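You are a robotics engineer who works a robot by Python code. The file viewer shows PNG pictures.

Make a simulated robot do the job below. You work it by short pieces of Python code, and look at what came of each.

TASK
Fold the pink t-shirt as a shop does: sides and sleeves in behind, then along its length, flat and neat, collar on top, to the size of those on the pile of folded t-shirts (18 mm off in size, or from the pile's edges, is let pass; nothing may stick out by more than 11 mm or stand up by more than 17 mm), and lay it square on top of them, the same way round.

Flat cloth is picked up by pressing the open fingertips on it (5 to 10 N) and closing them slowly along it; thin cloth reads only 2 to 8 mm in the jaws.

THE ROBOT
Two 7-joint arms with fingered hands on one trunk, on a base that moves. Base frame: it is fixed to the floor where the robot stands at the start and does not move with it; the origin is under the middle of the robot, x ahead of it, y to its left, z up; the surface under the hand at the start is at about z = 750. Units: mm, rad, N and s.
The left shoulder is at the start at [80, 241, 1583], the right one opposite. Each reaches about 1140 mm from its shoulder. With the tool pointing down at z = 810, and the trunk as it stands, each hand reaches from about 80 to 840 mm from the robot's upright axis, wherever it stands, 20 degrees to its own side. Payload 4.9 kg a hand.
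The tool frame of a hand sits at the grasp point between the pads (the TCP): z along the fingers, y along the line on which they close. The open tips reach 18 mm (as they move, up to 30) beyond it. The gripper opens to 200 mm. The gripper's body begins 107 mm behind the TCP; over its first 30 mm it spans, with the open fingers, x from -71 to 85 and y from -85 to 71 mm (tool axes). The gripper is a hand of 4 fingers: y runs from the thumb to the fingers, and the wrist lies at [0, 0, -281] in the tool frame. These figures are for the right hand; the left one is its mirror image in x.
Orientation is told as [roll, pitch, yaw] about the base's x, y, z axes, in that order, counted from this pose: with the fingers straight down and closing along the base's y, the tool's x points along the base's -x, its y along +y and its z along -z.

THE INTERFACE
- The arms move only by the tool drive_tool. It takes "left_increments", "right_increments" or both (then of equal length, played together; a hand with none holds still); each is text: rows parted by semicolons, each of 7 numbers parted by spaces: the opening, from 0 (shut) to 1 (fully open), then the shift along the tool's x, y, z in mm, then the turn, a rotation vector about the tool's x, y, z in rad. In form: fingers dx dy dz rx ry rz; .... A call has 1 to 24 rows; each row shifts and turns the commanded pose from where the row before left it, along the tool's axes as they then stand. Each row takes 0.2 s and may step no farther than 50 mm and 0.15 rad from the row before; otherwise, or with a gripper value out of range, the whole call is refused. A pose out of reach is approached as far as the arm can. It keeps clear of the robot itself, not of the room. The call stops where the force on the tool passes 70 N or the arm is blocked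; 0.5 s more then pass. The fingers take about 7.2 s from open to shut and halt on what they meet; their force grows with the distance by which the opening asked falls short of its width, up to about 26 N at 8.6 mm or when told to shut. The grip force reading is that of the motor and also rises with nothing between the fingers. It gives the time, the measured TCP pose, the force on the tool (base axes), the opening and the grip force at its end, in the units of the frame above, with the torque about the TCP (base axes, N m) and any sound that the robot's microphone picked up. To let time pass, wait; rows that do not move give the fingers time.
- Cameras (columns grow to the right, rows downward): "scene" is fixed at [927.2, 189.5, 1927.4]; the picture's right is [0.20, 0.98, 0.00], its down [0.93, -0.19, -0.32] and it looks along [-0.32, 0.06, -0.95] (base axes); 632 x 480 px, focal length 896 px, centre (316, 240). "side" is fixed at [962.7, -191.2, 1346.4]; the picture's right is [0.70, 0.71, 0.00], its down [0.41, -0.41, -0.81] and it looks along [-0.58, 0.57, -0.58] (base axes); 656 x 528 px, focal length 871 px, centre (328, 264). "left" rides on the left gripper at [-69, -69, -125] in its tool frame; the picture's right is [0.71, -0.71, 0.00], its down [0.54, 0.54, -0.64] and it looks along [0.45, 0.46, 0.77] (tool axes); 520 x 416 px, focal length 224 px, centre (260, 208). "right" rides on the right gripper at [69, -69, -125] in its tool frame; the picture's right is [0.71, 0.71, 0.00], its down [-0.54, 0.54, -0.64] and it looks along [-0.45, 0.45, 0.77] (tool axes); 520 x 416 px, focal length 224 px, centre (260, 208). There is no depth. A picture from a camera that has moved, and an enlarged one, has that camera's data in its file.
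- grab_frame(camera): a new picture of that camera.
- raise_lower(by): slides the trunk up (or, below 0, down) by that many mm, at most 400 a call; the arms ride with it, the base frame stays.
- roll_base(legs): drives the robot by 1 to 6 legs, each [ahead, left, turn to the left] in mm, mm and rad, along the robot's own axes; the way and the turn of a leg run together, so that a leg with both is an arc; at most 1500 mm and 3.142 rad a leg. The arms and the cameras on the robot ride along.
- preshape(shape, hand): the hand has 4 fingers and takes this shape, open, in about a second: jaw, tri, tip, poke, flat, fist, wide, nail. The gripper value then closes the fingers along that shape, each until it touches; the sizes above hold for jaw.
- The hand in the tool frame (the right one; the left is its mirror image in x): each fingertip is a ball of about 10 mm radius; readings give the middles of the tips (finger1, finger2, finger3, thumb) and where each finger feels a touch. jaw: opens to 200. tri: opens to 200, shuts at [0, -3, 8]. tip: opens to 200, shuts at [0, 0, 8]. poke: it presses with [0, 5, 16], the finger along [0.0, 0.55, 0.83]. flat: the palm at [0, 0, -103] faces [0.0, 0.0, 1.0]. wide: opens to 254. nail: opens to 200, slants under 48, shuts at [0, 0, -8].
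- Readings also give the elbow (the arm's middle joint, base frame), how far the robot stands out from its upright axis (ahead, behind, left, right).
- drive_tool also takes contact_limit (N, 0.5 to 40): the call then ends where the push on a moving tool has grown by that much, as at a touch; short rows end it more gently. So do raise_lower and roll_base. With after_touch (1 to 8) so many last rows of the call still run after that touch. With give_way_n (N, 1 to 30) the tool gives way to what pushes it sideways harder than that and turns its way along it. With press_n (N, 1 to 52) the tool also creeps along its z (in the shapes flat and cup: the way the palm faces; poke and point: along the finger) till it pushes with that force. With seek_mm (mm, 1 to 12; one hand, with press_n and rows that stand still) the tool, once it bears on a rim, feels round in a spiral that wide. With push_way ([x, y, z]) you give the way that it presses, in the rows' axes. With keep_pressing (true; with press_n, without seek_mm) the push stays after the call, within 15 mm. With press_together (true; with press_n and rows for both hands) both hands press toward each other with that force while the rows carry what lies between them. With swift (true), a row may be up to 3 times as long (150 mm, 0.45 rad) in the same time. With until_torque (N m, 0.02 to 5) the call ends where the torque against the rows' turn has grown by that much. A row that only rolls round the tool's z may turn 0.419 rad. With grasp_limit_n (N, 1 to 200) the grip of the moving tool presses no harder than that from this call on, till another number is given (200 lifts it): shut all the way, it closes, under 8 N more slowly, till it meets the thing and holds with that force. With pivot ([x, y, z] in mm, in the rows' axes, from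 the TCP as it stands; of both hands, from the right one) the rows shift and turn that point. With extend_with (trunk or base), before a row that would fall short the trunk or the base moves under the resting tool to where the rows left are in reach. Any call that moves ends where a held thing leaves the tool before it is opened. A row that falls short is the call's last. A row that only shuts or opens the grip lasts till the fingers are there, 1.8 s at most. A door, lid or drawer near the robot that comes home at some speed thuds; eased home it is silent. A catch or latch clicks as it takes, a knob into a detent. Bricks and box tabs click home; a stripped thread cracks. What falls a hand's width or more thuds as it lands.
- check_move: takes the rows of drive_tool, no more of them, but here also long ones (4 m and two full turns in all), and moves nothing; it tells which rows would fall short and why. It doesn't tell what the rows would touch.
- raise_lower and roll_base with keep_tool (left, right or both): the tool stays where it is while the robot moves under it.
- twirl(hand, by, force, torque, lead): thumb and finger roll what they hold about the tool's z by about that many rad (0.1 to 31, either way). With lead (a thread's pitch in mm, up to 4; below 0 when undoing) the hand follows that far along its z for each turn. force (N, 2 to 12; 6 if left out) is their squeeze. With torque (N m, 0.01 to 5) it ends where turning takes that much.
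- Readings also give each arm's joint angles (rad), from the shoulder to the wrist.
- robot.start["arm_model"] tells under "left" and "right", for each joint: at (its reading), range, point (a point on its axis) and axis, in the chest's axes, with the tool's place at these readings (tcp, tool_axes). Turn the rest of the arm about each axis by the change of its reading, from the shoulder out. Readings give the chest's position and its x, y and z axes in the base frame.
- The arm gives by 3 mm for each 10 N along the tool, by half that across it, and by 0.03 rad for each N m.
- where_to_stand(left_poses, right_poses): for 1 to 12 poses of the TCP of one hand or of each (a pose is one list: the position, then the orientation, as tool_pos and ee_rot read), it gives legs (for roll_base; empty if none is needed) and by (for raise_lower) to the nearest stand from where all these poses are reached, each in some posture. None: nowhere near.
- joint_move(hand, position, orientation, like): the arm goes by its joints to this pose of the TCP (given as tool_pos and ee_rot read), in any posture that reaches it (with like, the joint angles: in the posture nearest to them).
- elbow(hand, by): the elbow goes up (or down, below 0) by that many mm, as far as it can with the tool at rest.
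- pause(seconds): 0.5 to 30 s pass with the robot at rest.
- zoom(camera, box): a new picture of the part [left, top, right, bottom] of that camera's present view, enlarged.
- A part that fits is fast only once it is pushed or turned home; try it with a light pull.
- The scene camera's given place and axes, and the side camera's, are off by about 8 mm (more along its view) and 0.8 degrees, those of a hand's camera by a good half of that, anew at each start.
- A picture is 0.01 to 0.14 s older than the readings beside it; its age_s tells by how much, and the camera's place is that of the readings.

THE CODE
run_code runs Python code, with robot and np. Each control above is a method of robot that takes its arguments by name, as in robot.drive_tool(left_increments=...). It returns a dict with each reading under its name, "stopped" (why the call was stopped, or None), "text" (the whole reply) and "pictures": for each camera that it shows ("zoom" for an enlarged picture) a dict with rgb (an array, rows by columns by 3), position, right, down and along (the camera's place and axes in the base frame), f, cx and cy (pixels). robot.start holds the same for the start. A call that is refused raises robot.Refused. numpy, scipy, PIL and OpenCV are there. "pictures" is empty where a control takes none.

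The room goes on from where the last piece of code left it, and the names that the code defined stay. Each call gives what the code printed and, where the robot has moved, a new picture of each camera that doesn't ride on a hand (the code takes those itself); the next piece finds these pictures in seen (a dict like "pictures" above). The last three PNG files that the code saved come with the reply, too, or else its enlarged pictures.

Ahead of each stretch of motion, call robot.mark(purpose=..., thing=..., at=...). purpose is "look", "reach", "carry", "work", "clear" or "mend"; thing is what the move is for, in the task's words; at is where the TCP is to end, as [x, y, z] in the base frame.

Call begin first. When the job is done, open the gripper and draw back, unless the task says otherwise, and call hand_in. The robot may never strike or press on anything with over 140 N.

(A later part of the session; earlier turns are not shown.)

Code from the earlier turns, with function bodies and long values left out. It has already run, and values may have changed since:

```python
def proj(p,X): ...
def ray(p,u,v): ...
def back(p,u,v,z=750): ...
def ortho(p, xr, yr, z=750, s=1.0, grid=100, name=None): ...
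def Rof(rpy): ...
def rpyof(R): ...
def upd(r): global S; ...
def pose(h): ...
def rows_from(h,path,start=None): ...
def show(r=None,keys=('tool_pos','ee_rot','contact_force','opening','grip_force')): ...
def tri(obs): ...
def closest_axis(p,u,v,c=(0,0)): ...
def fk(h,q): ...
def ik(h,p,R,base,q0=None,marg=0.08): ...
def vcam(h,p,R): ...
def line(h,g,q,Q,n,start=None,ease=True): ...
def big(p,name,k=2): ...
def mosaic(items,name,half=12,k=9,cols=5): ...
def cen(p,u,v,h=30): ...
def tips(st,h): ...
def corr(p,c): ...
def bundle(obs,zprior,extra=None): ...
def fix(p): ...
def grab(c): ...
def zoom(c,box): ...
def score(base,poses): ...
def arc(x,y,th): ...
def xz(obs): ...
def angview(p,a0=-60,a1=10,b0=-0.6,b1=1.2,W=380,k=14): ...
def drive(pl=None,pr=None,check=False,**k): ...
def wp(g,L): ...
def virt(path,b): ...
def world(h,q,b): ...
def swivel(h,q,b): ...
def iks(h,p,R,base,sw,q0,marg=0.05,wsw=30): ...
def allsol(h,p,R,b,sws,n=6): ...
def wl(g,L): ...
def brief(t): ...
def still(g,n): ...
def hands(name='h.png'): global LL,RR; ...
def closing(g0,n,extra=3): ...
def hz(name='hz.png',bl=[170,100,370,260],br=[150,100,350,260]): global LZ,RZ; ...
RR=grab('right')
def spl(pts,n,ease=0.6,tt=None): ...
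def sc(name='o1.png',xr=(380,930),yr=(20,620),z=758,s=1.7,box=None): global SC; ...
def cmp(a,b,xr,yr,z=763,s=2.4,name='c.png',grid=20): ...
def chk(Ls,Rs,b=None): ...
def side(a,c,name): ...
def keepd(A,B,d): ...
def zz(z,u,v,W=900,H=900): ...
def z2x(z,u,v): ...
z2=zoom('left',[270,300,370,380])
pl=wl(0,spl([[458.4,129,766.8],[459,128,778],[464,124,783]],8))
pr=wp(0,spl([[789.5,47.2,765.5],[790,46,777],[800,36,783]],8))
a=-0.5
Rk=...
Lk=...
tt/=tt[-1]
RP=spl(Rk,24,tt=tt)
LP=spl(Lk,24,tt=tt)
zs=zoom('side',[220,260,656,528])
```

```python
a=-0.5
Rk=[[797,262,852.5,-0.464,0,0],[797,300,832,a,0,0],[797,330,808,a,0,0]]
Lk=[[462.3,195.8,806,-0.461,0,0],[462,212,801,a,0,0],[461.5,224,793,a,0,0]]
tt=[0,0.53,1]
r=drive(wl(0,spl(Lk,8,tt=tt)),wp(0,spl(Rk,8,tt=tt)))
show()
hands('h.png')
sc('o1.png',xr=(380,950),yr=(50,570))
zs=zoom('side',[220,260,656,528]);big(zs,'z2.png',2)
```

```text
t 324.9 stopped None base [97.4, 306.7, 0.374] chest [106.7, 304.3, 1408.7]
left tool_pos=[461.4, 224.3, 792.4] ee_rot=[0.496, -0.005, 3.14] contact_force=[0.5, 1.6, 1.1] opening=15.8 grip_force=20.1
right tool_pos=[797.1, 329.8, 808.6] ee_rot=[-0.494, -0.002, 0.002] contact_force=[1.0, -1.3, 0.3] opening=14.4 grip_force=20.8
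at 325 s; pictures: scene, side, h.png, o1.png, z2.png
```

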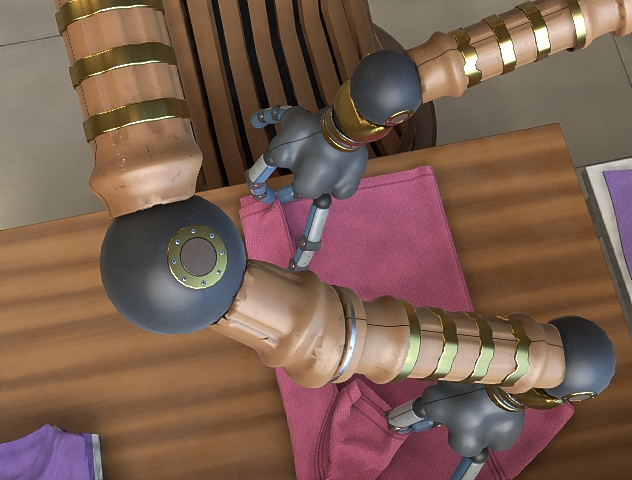

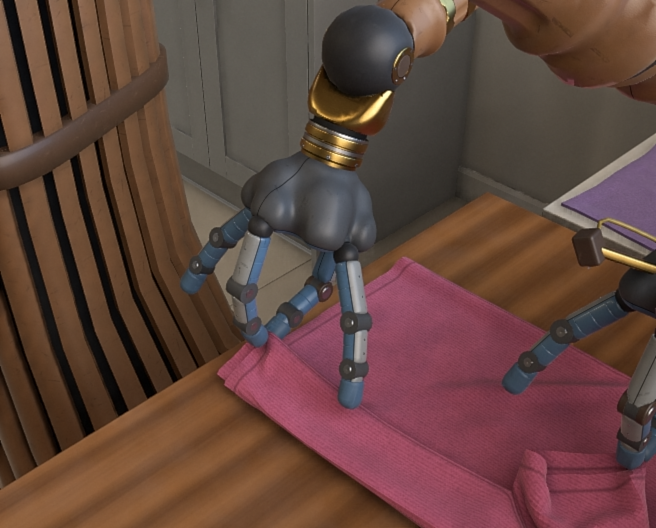

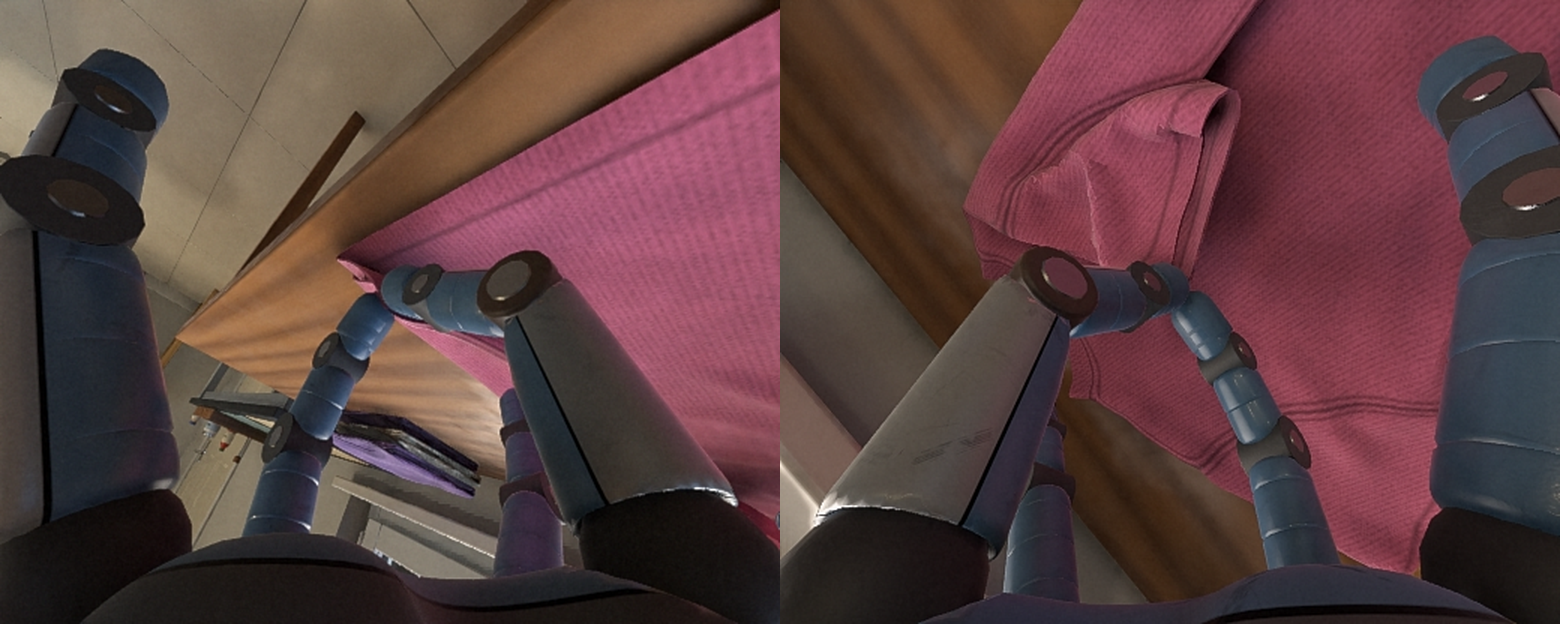

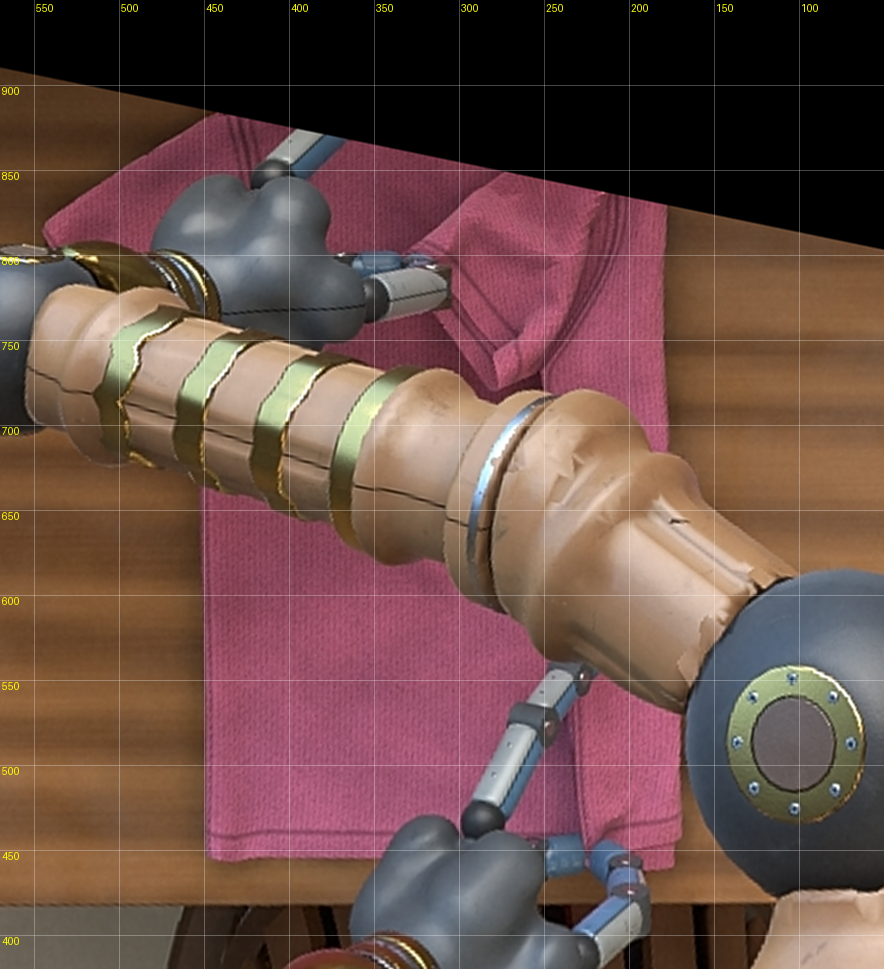

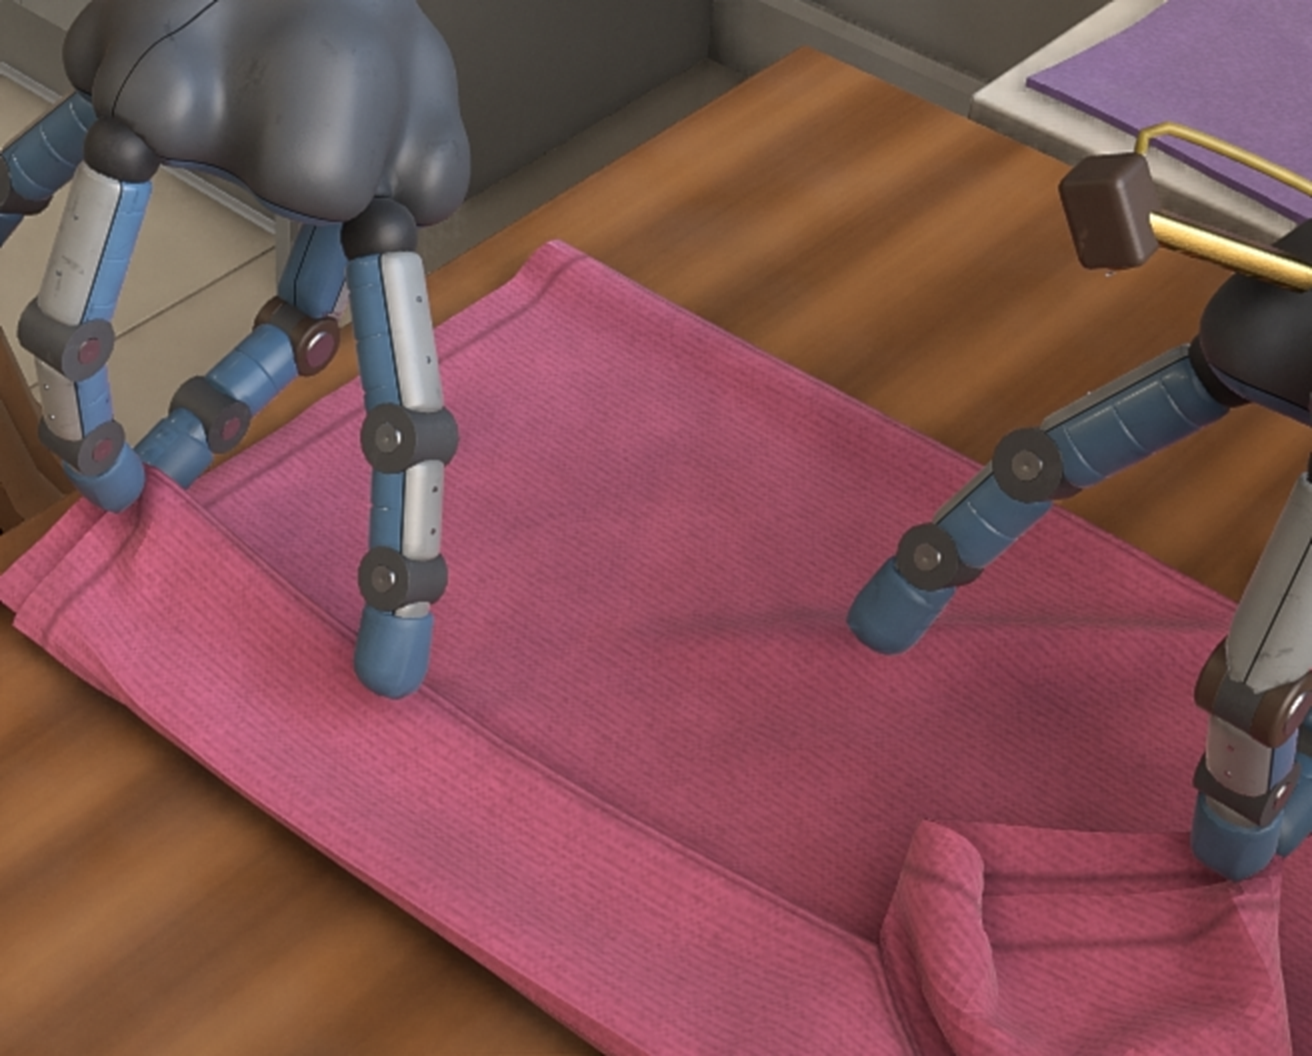

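```python
a=-0.5
Rk=spl([[797,330,808.6,a,0,0],[797,338,797,a,0,0],[797,342,786,a,0,0]],5)
Lk=spl([[461.4,224.3,792.4,a,0,0],[461.3,229,788,a,0,0],[461.2,231,785,a,0,0]],5)
pl=wl(0,Lk);pr=wp(0,Rk)
# open so that the lower finger slides out inward, the upper one stays
gs=[0.10,0.13,0.16,0.19,0.2,0.2,0.2,0.2]
dy=[1,4,7,11,17,26,38,52];dz=[0,0.5,2,4,7,12,20,32]
for g,u,v in zip(gs,dy,dz):
    pl+=wl(g,[[461.2,231+u,785+v,a,0,0]]);pr+=wp(g,[[797,342+u,786+v,a,0,0]])
r=drive(pl[:5],pr[:5])
robot.mark(purpose='clear',thing='pink t-shirt',at=[797,394,818])
r=drive(pl[5:],pr[5:])
robot.mark(purpose='reach',thing='pink t-shirt (hem corner and sleeve tip, second side)',at=[806,520,845])
pl=wl(0.18,spl([[461.2,283,817,a,0,0],[461,360,840,a/2,0,0],[462,440,840,0,0,0]],9,ease=0.4))
pr=wp(0.26,spl([[797,394,818,a,0,0],[801,455,842,a/2,0,0],[806,522,845,0,0,0]],9,ease=0.4))
r=drive(pl,pr)
show()
hands('h.png')
sc('o1.png',xr=(380,950),yr=(50,570))
zs=zoom('side',[380,380,656,528]);big(zs,'z2.png',2)
```

```text
t 331.5 stopped None base [97.4, 306.7, 0.374] chest [106.9, 305.4, 1409.9]
left tool_pos=[461.7, 440.9, 839.8] ee_rot=[-0.002, 0.005, -3.138] contact_force=[1.3, -0.3, -0.9] opening=35.5 grip_force=0.0
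right tool_pos=[806.4, 521.3, 845.0] ee_rot=[0.002, -0.002, -0.007] contact_force=[-2.0, -0.3, -1.8] opening=52.1 grip_force=0.0
at 332 s; pictures: scene, side, h.png, o1.png, z2.png
```

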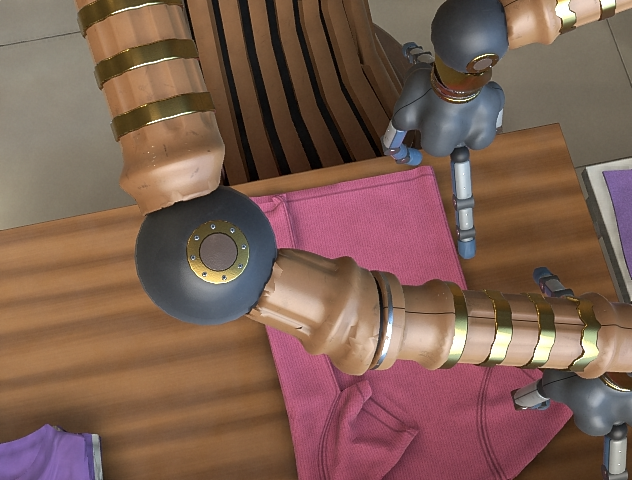

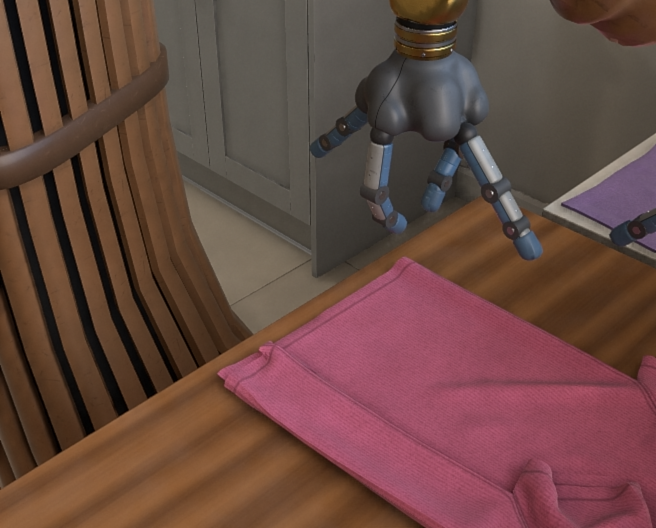

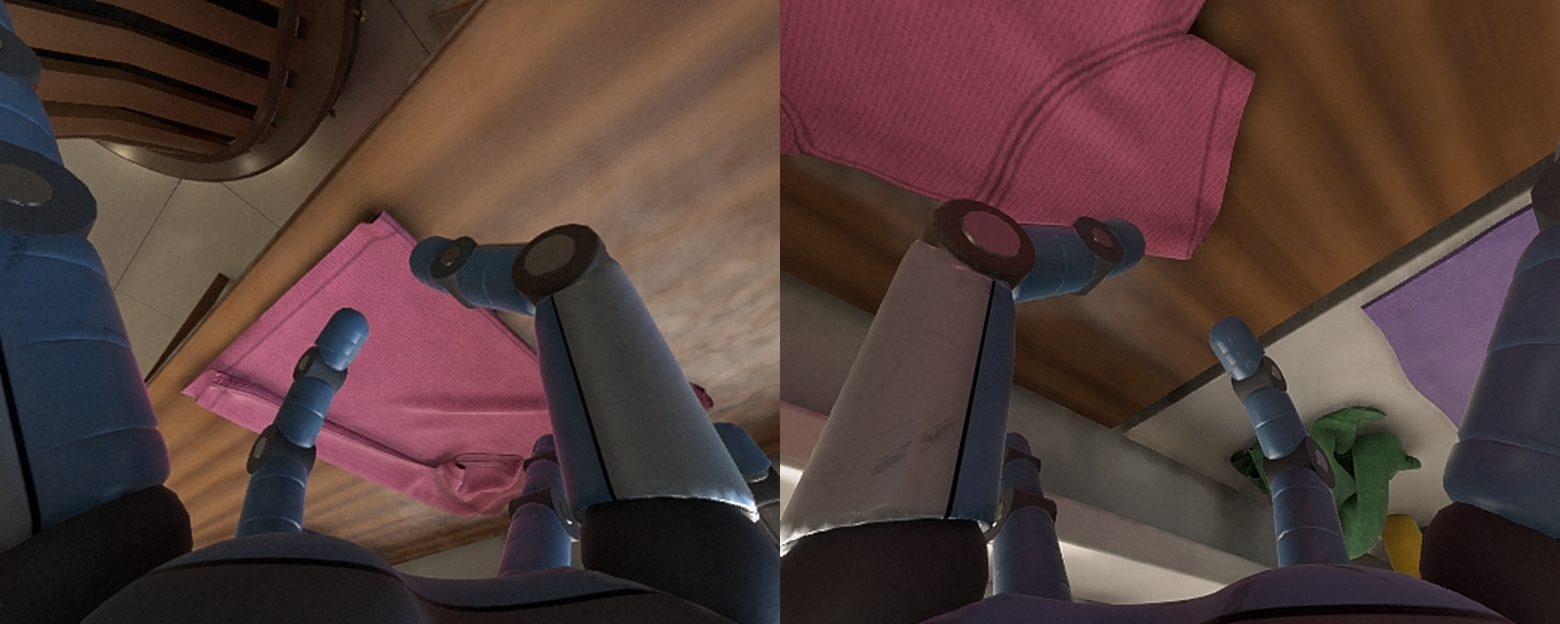

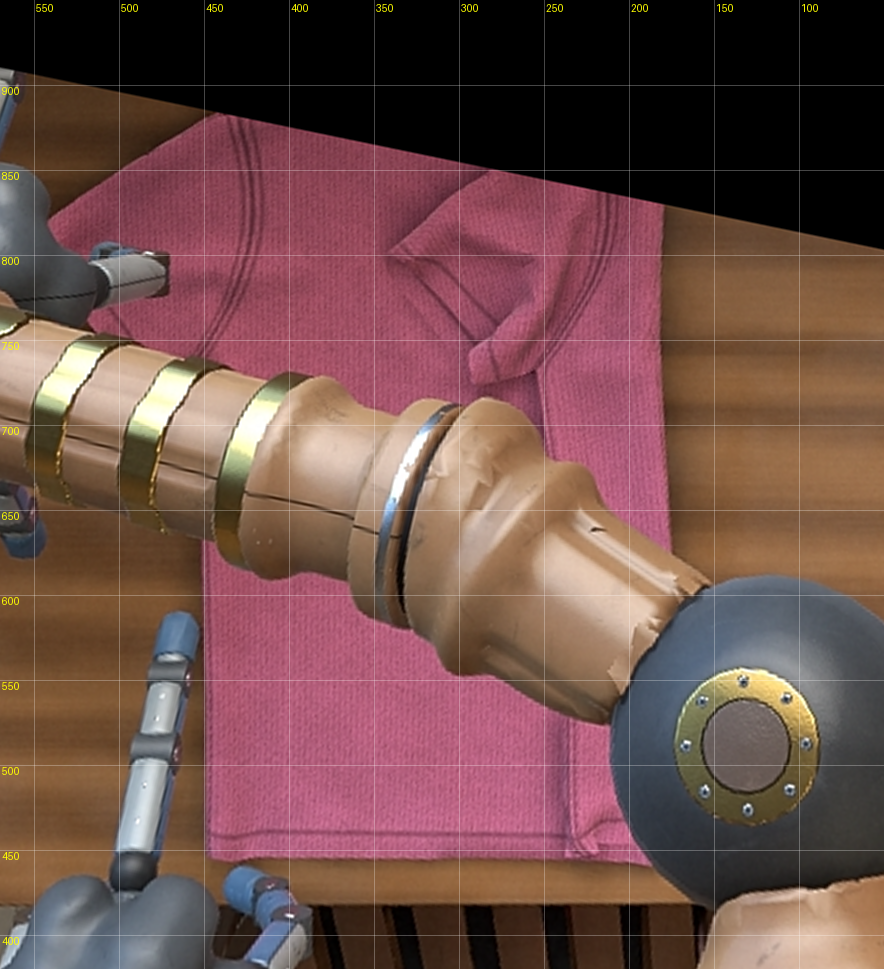

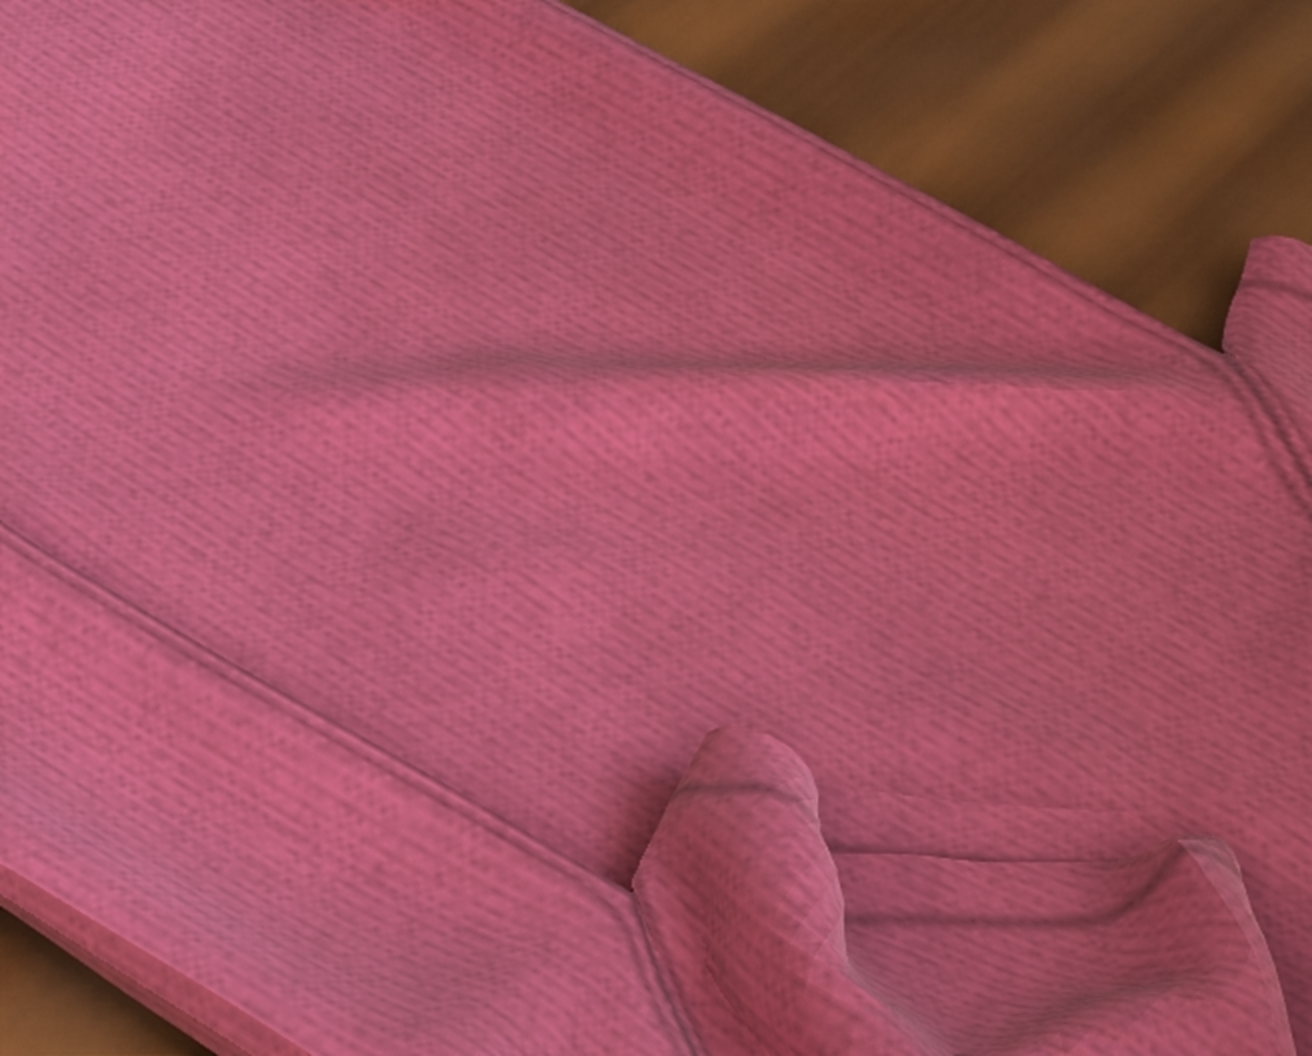

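```python
z5=zoom('scene',[310,370,430,480]);big(z5,'z5.png',2)
z3=zoom('left',[275,285,365,357]);big(z3,'z3.png',2)
z6=zoom('side',[500,440,656,528]);big(z6,'z6.png',2)
```

```text
at 332 s; pictures: z5.png, z3.png, z6.png
```

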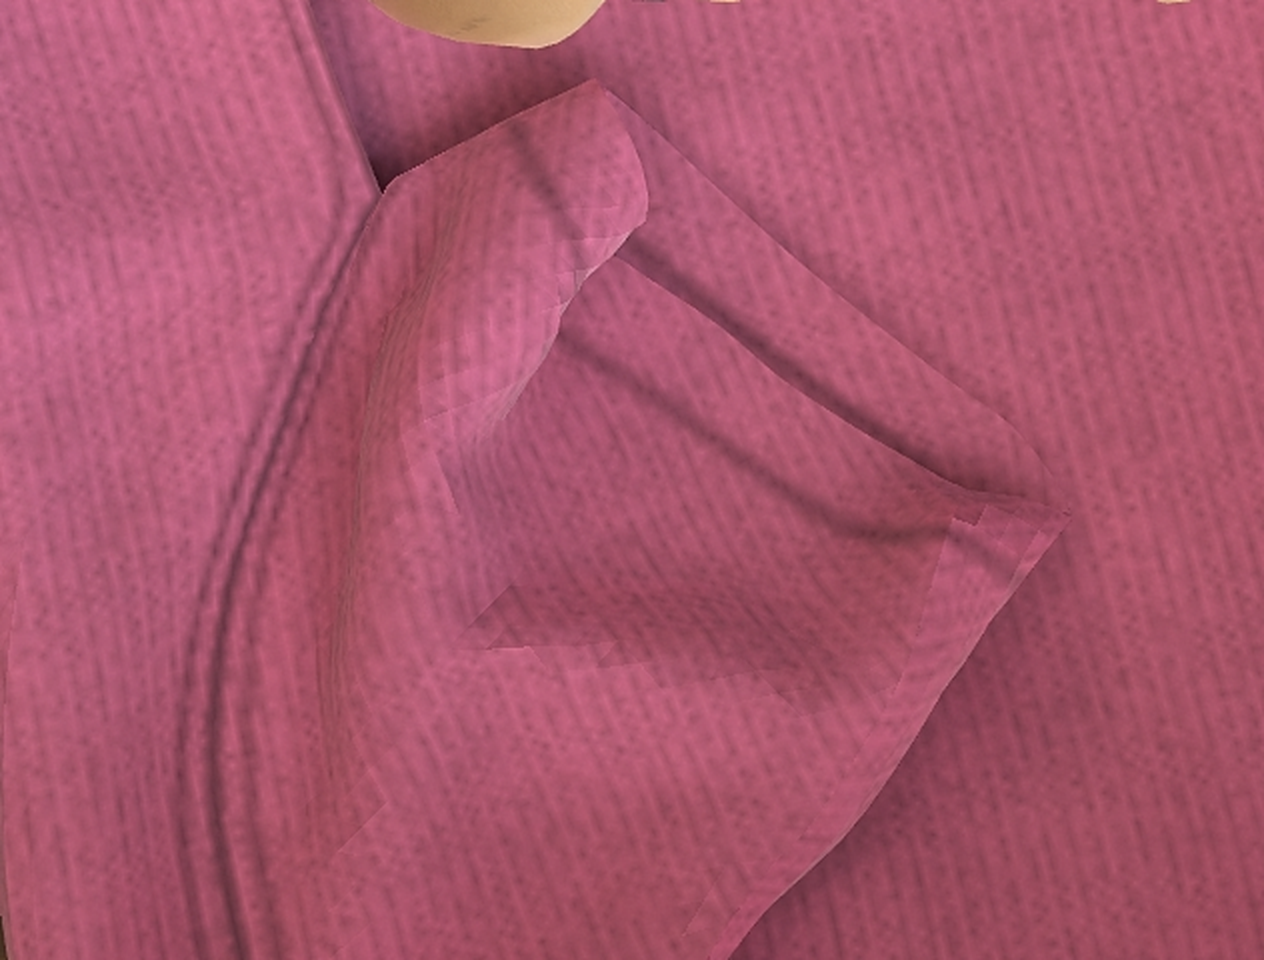

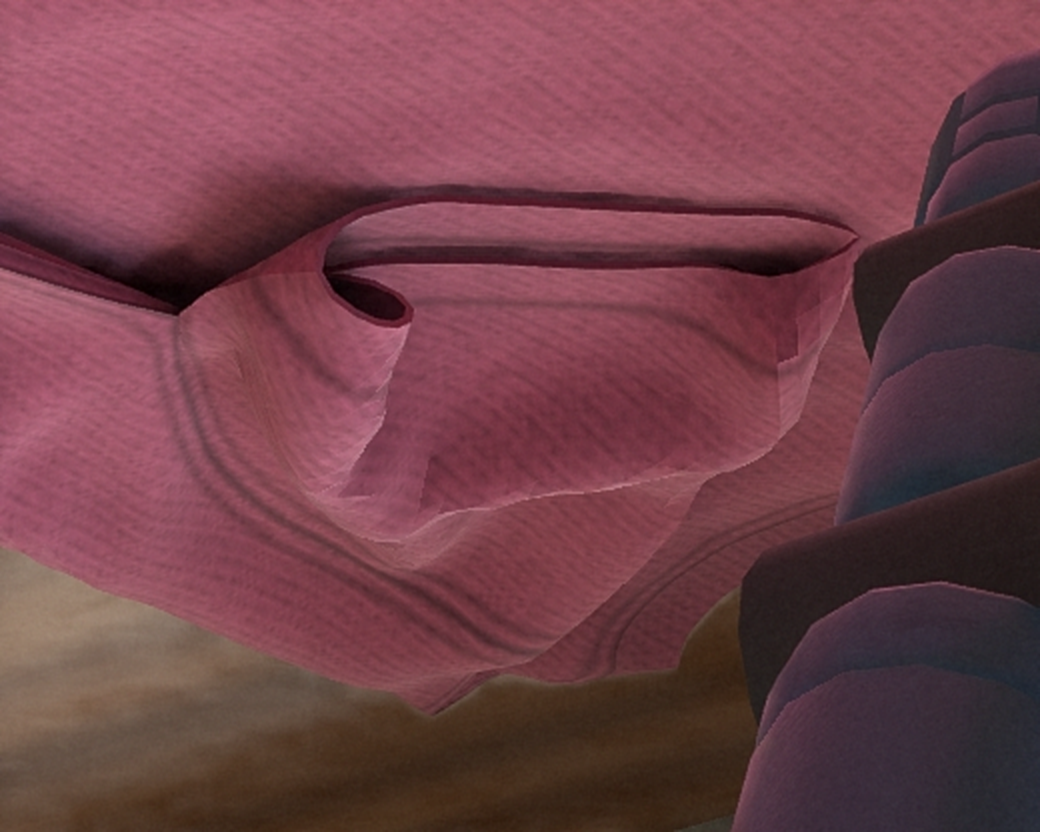

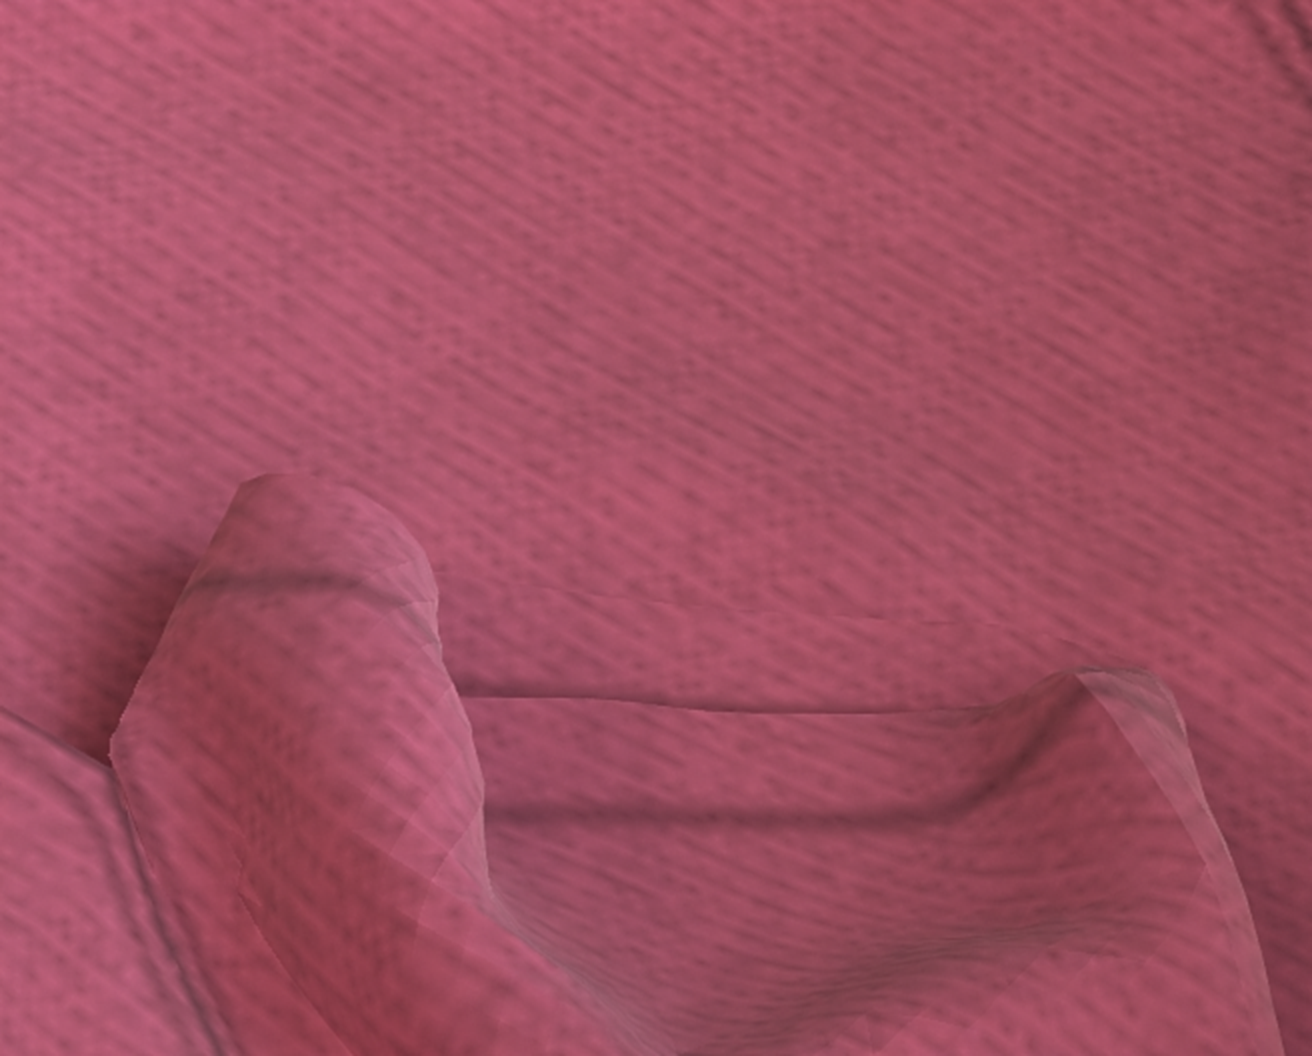

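```python
import inspect
show()
sc('cur.png',(400,1000),(100,660))
hands('h.png')
```

```text
t 331.5 stopped None base [97.4, 306.7, 0.374] chest [106.9, 305.4, 1409.9]
left tool_pos=[461.7, 440.9, 839.8] ee_rot=[-0.002, 0.005, -3.138] contact_force=[1.3, -0.3, -0.9] opening=35.5 grip_force=0.0
right tool_pos=[806.4, 521.3, 845.0] ee_rot=[0.002, -0.002, -0.007] contact_force=[-2.0, -0.3, -1.8] opening=52.1 grip_force=0.0
at 332 s; pictures: cur.png, h.png
```

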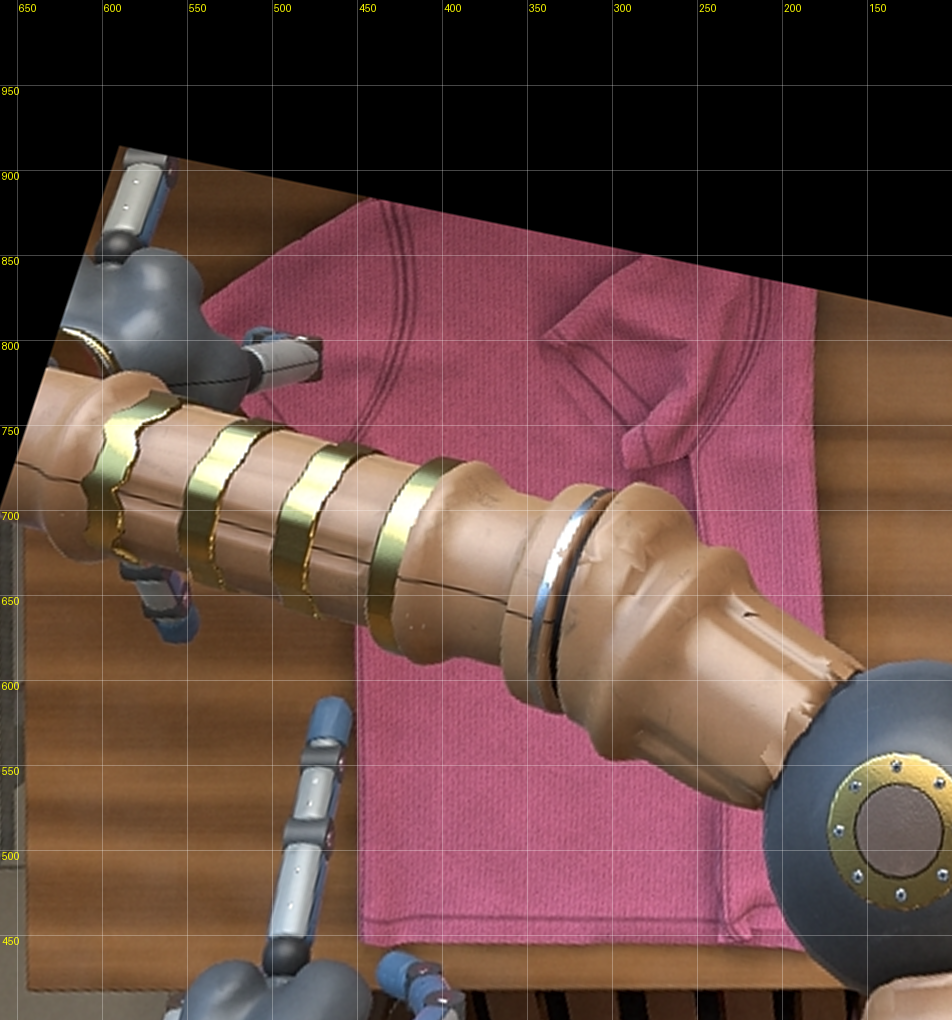

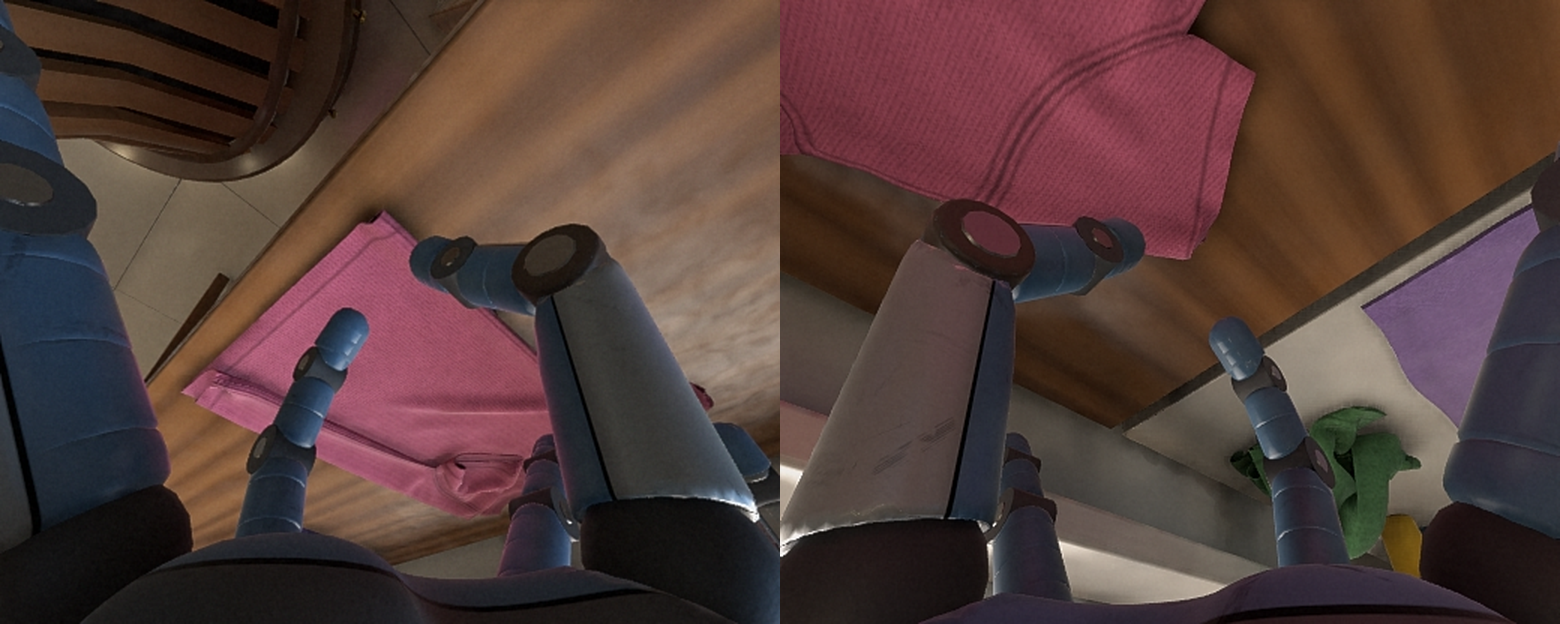

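```python
p=grab('side'); big(p,'side.png',2)
ortho(fix(RR),(680,980),(250,620),758,3,50,'or.png')
ortho(fix(LL),(400,640),(150,520),758,3,50,'ol.png')
```

```text
at 332 s; pictures: side.png, or.png, ol.png
```

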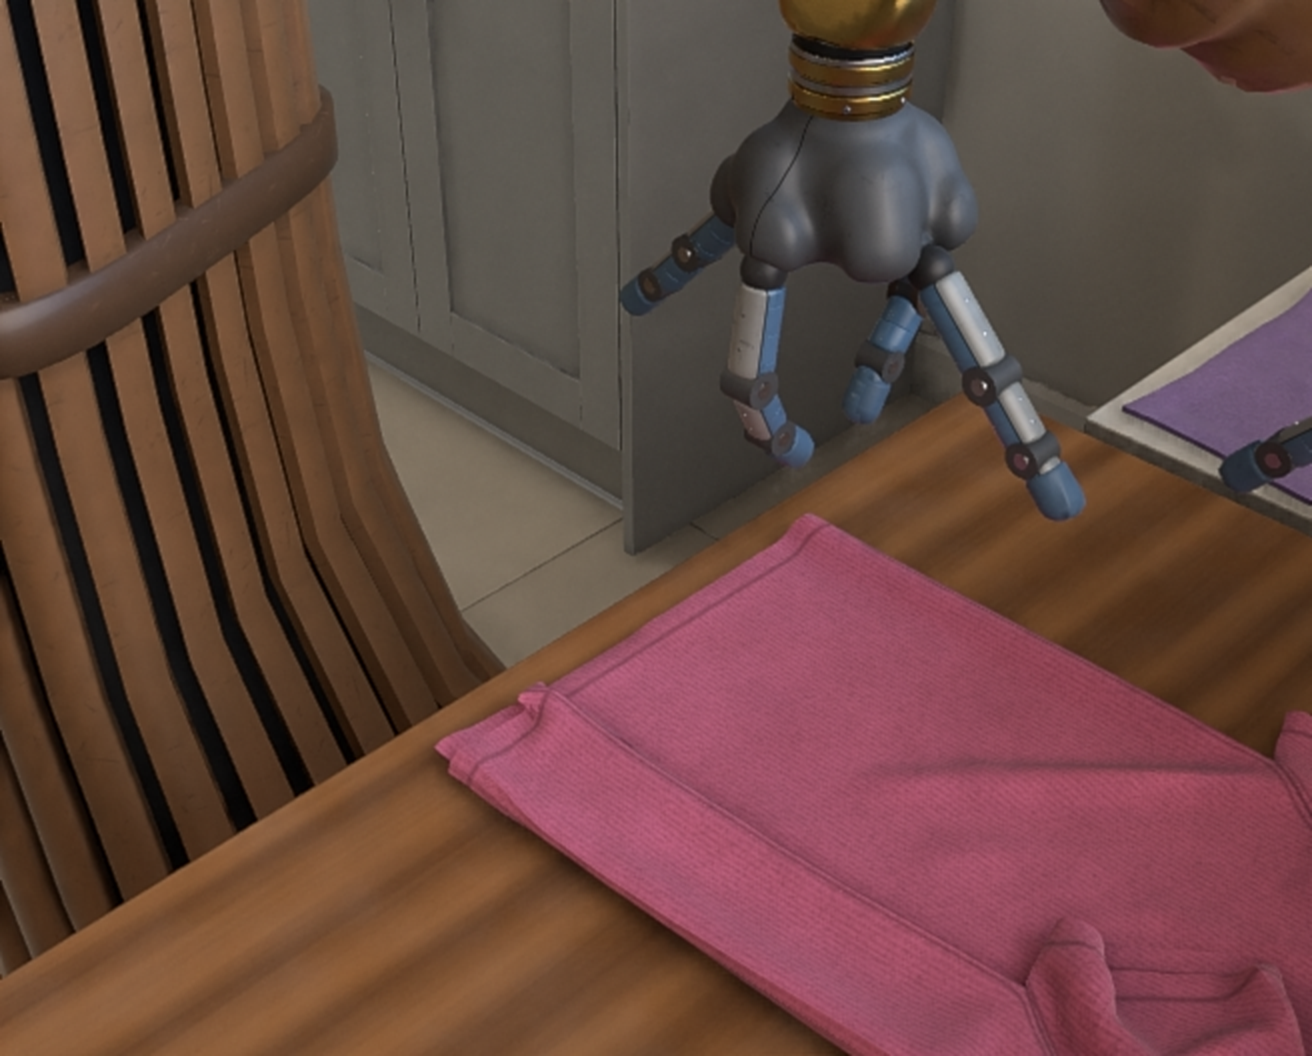

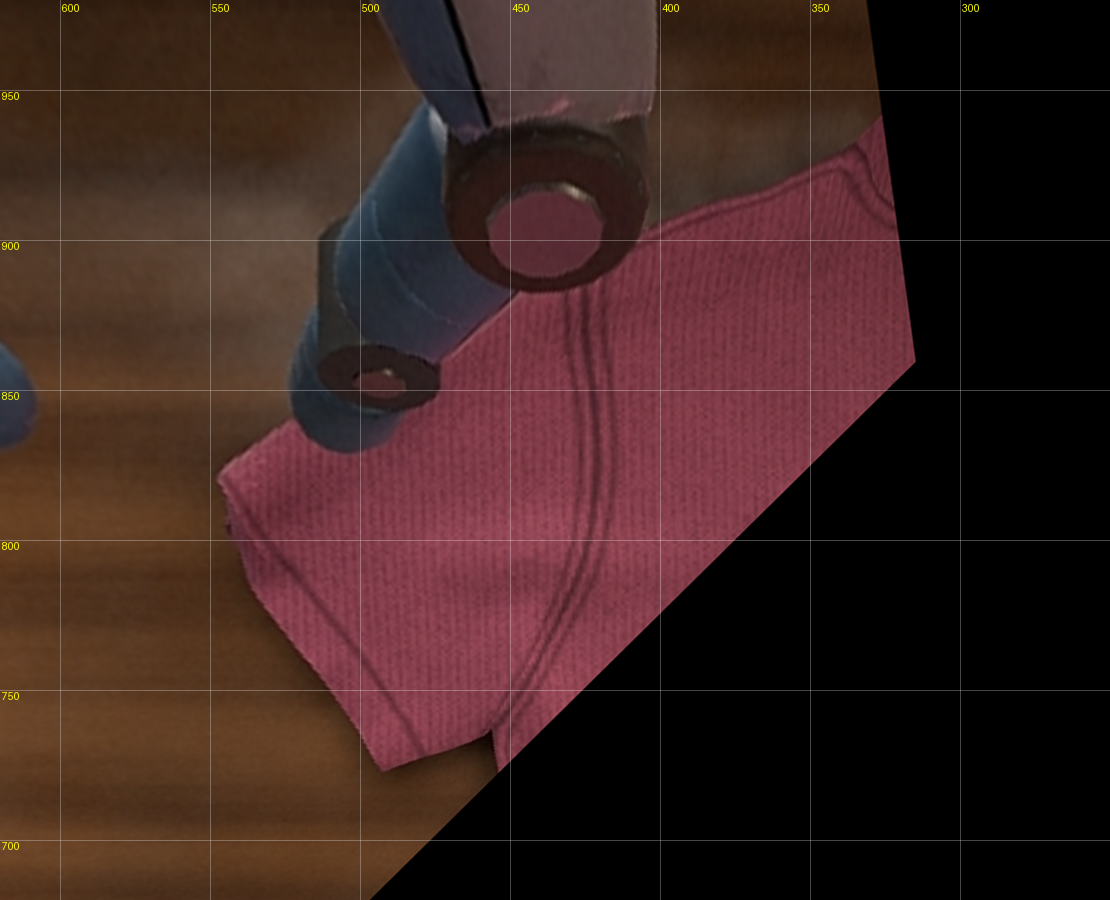

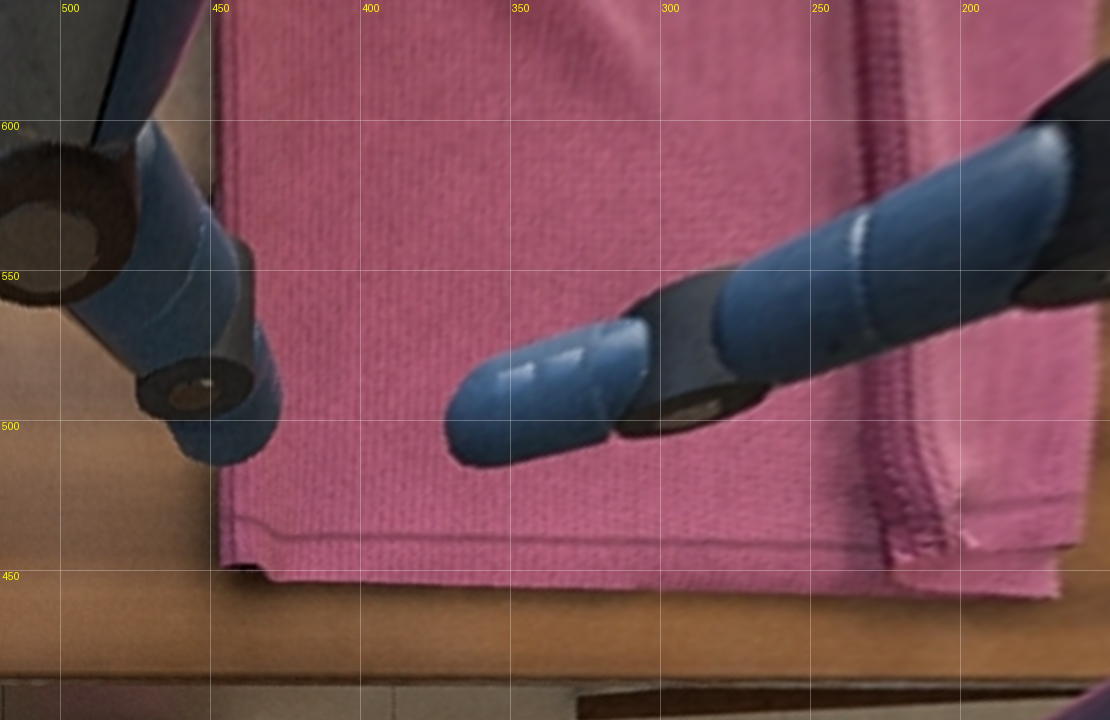

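```python
z=zoom('side',[480,408,656,528]); big(z,'zs.png',2)
ps=grab('scene'); 
uv=proj(fix(ps),np.array([780,280,770.])); print(uv)
u,v=[int(round(a)) for a in np.ravel(uv)[:2]]
z2=zoom('scene',[u-80,max(0,min(v-60,360)),u+80,max(0,min(v-60,360))+120]); big(z2,'zc.png',2)
z3=zoom('left',[260,270,400,382]); big(z3,'zl.png',2)
```

```text
(array([368.11029817, 422.91247615]), np.float64(1137.3314345536444))
Traceback (most recent call last):
  File "code136", line 5, in <module>
    u,v=[int(round(a)) for a in np.ravel(uv)[:2]]
                                ~~~~~~~~^^^^
ValueError: setting an array element with a sequence. The requested array has an inhomogeneous shape after 1 dimensions. The detected shape was (2,) + inhomogeneous part.
at 332 s; pictures: zs.png
```

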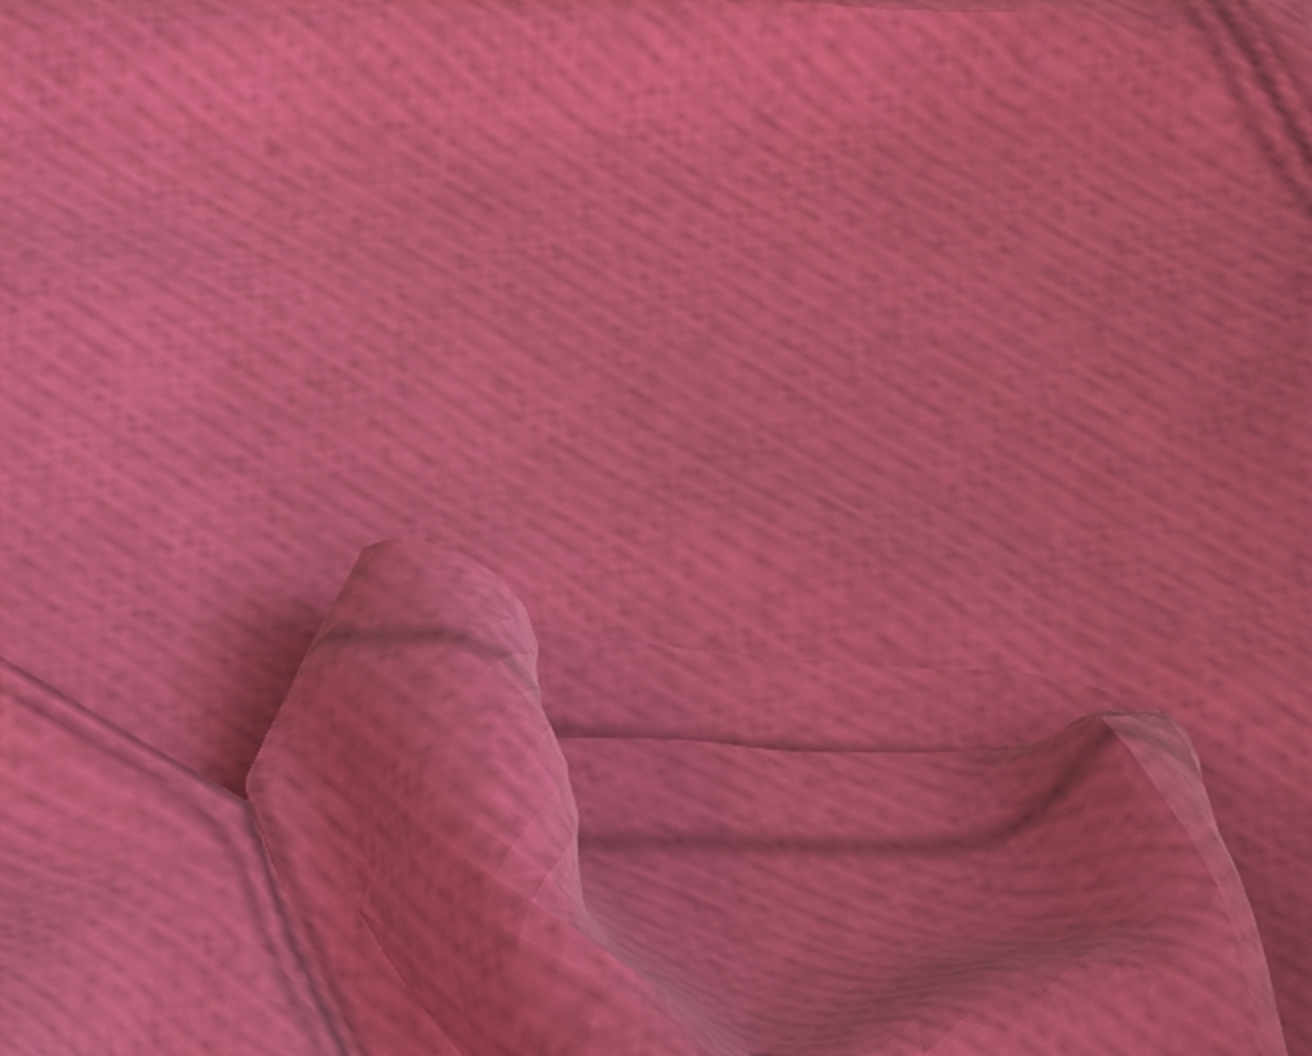

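```python
z2=zoom('scene',[368-80,360,368+80,480]); big(z2,'zc.png',2)
z3=zoom('left',[260,270,400,382]); big(z3,'zl.png',2)
```

```text
at 332 s; pictures: zc.png, zl.png
```

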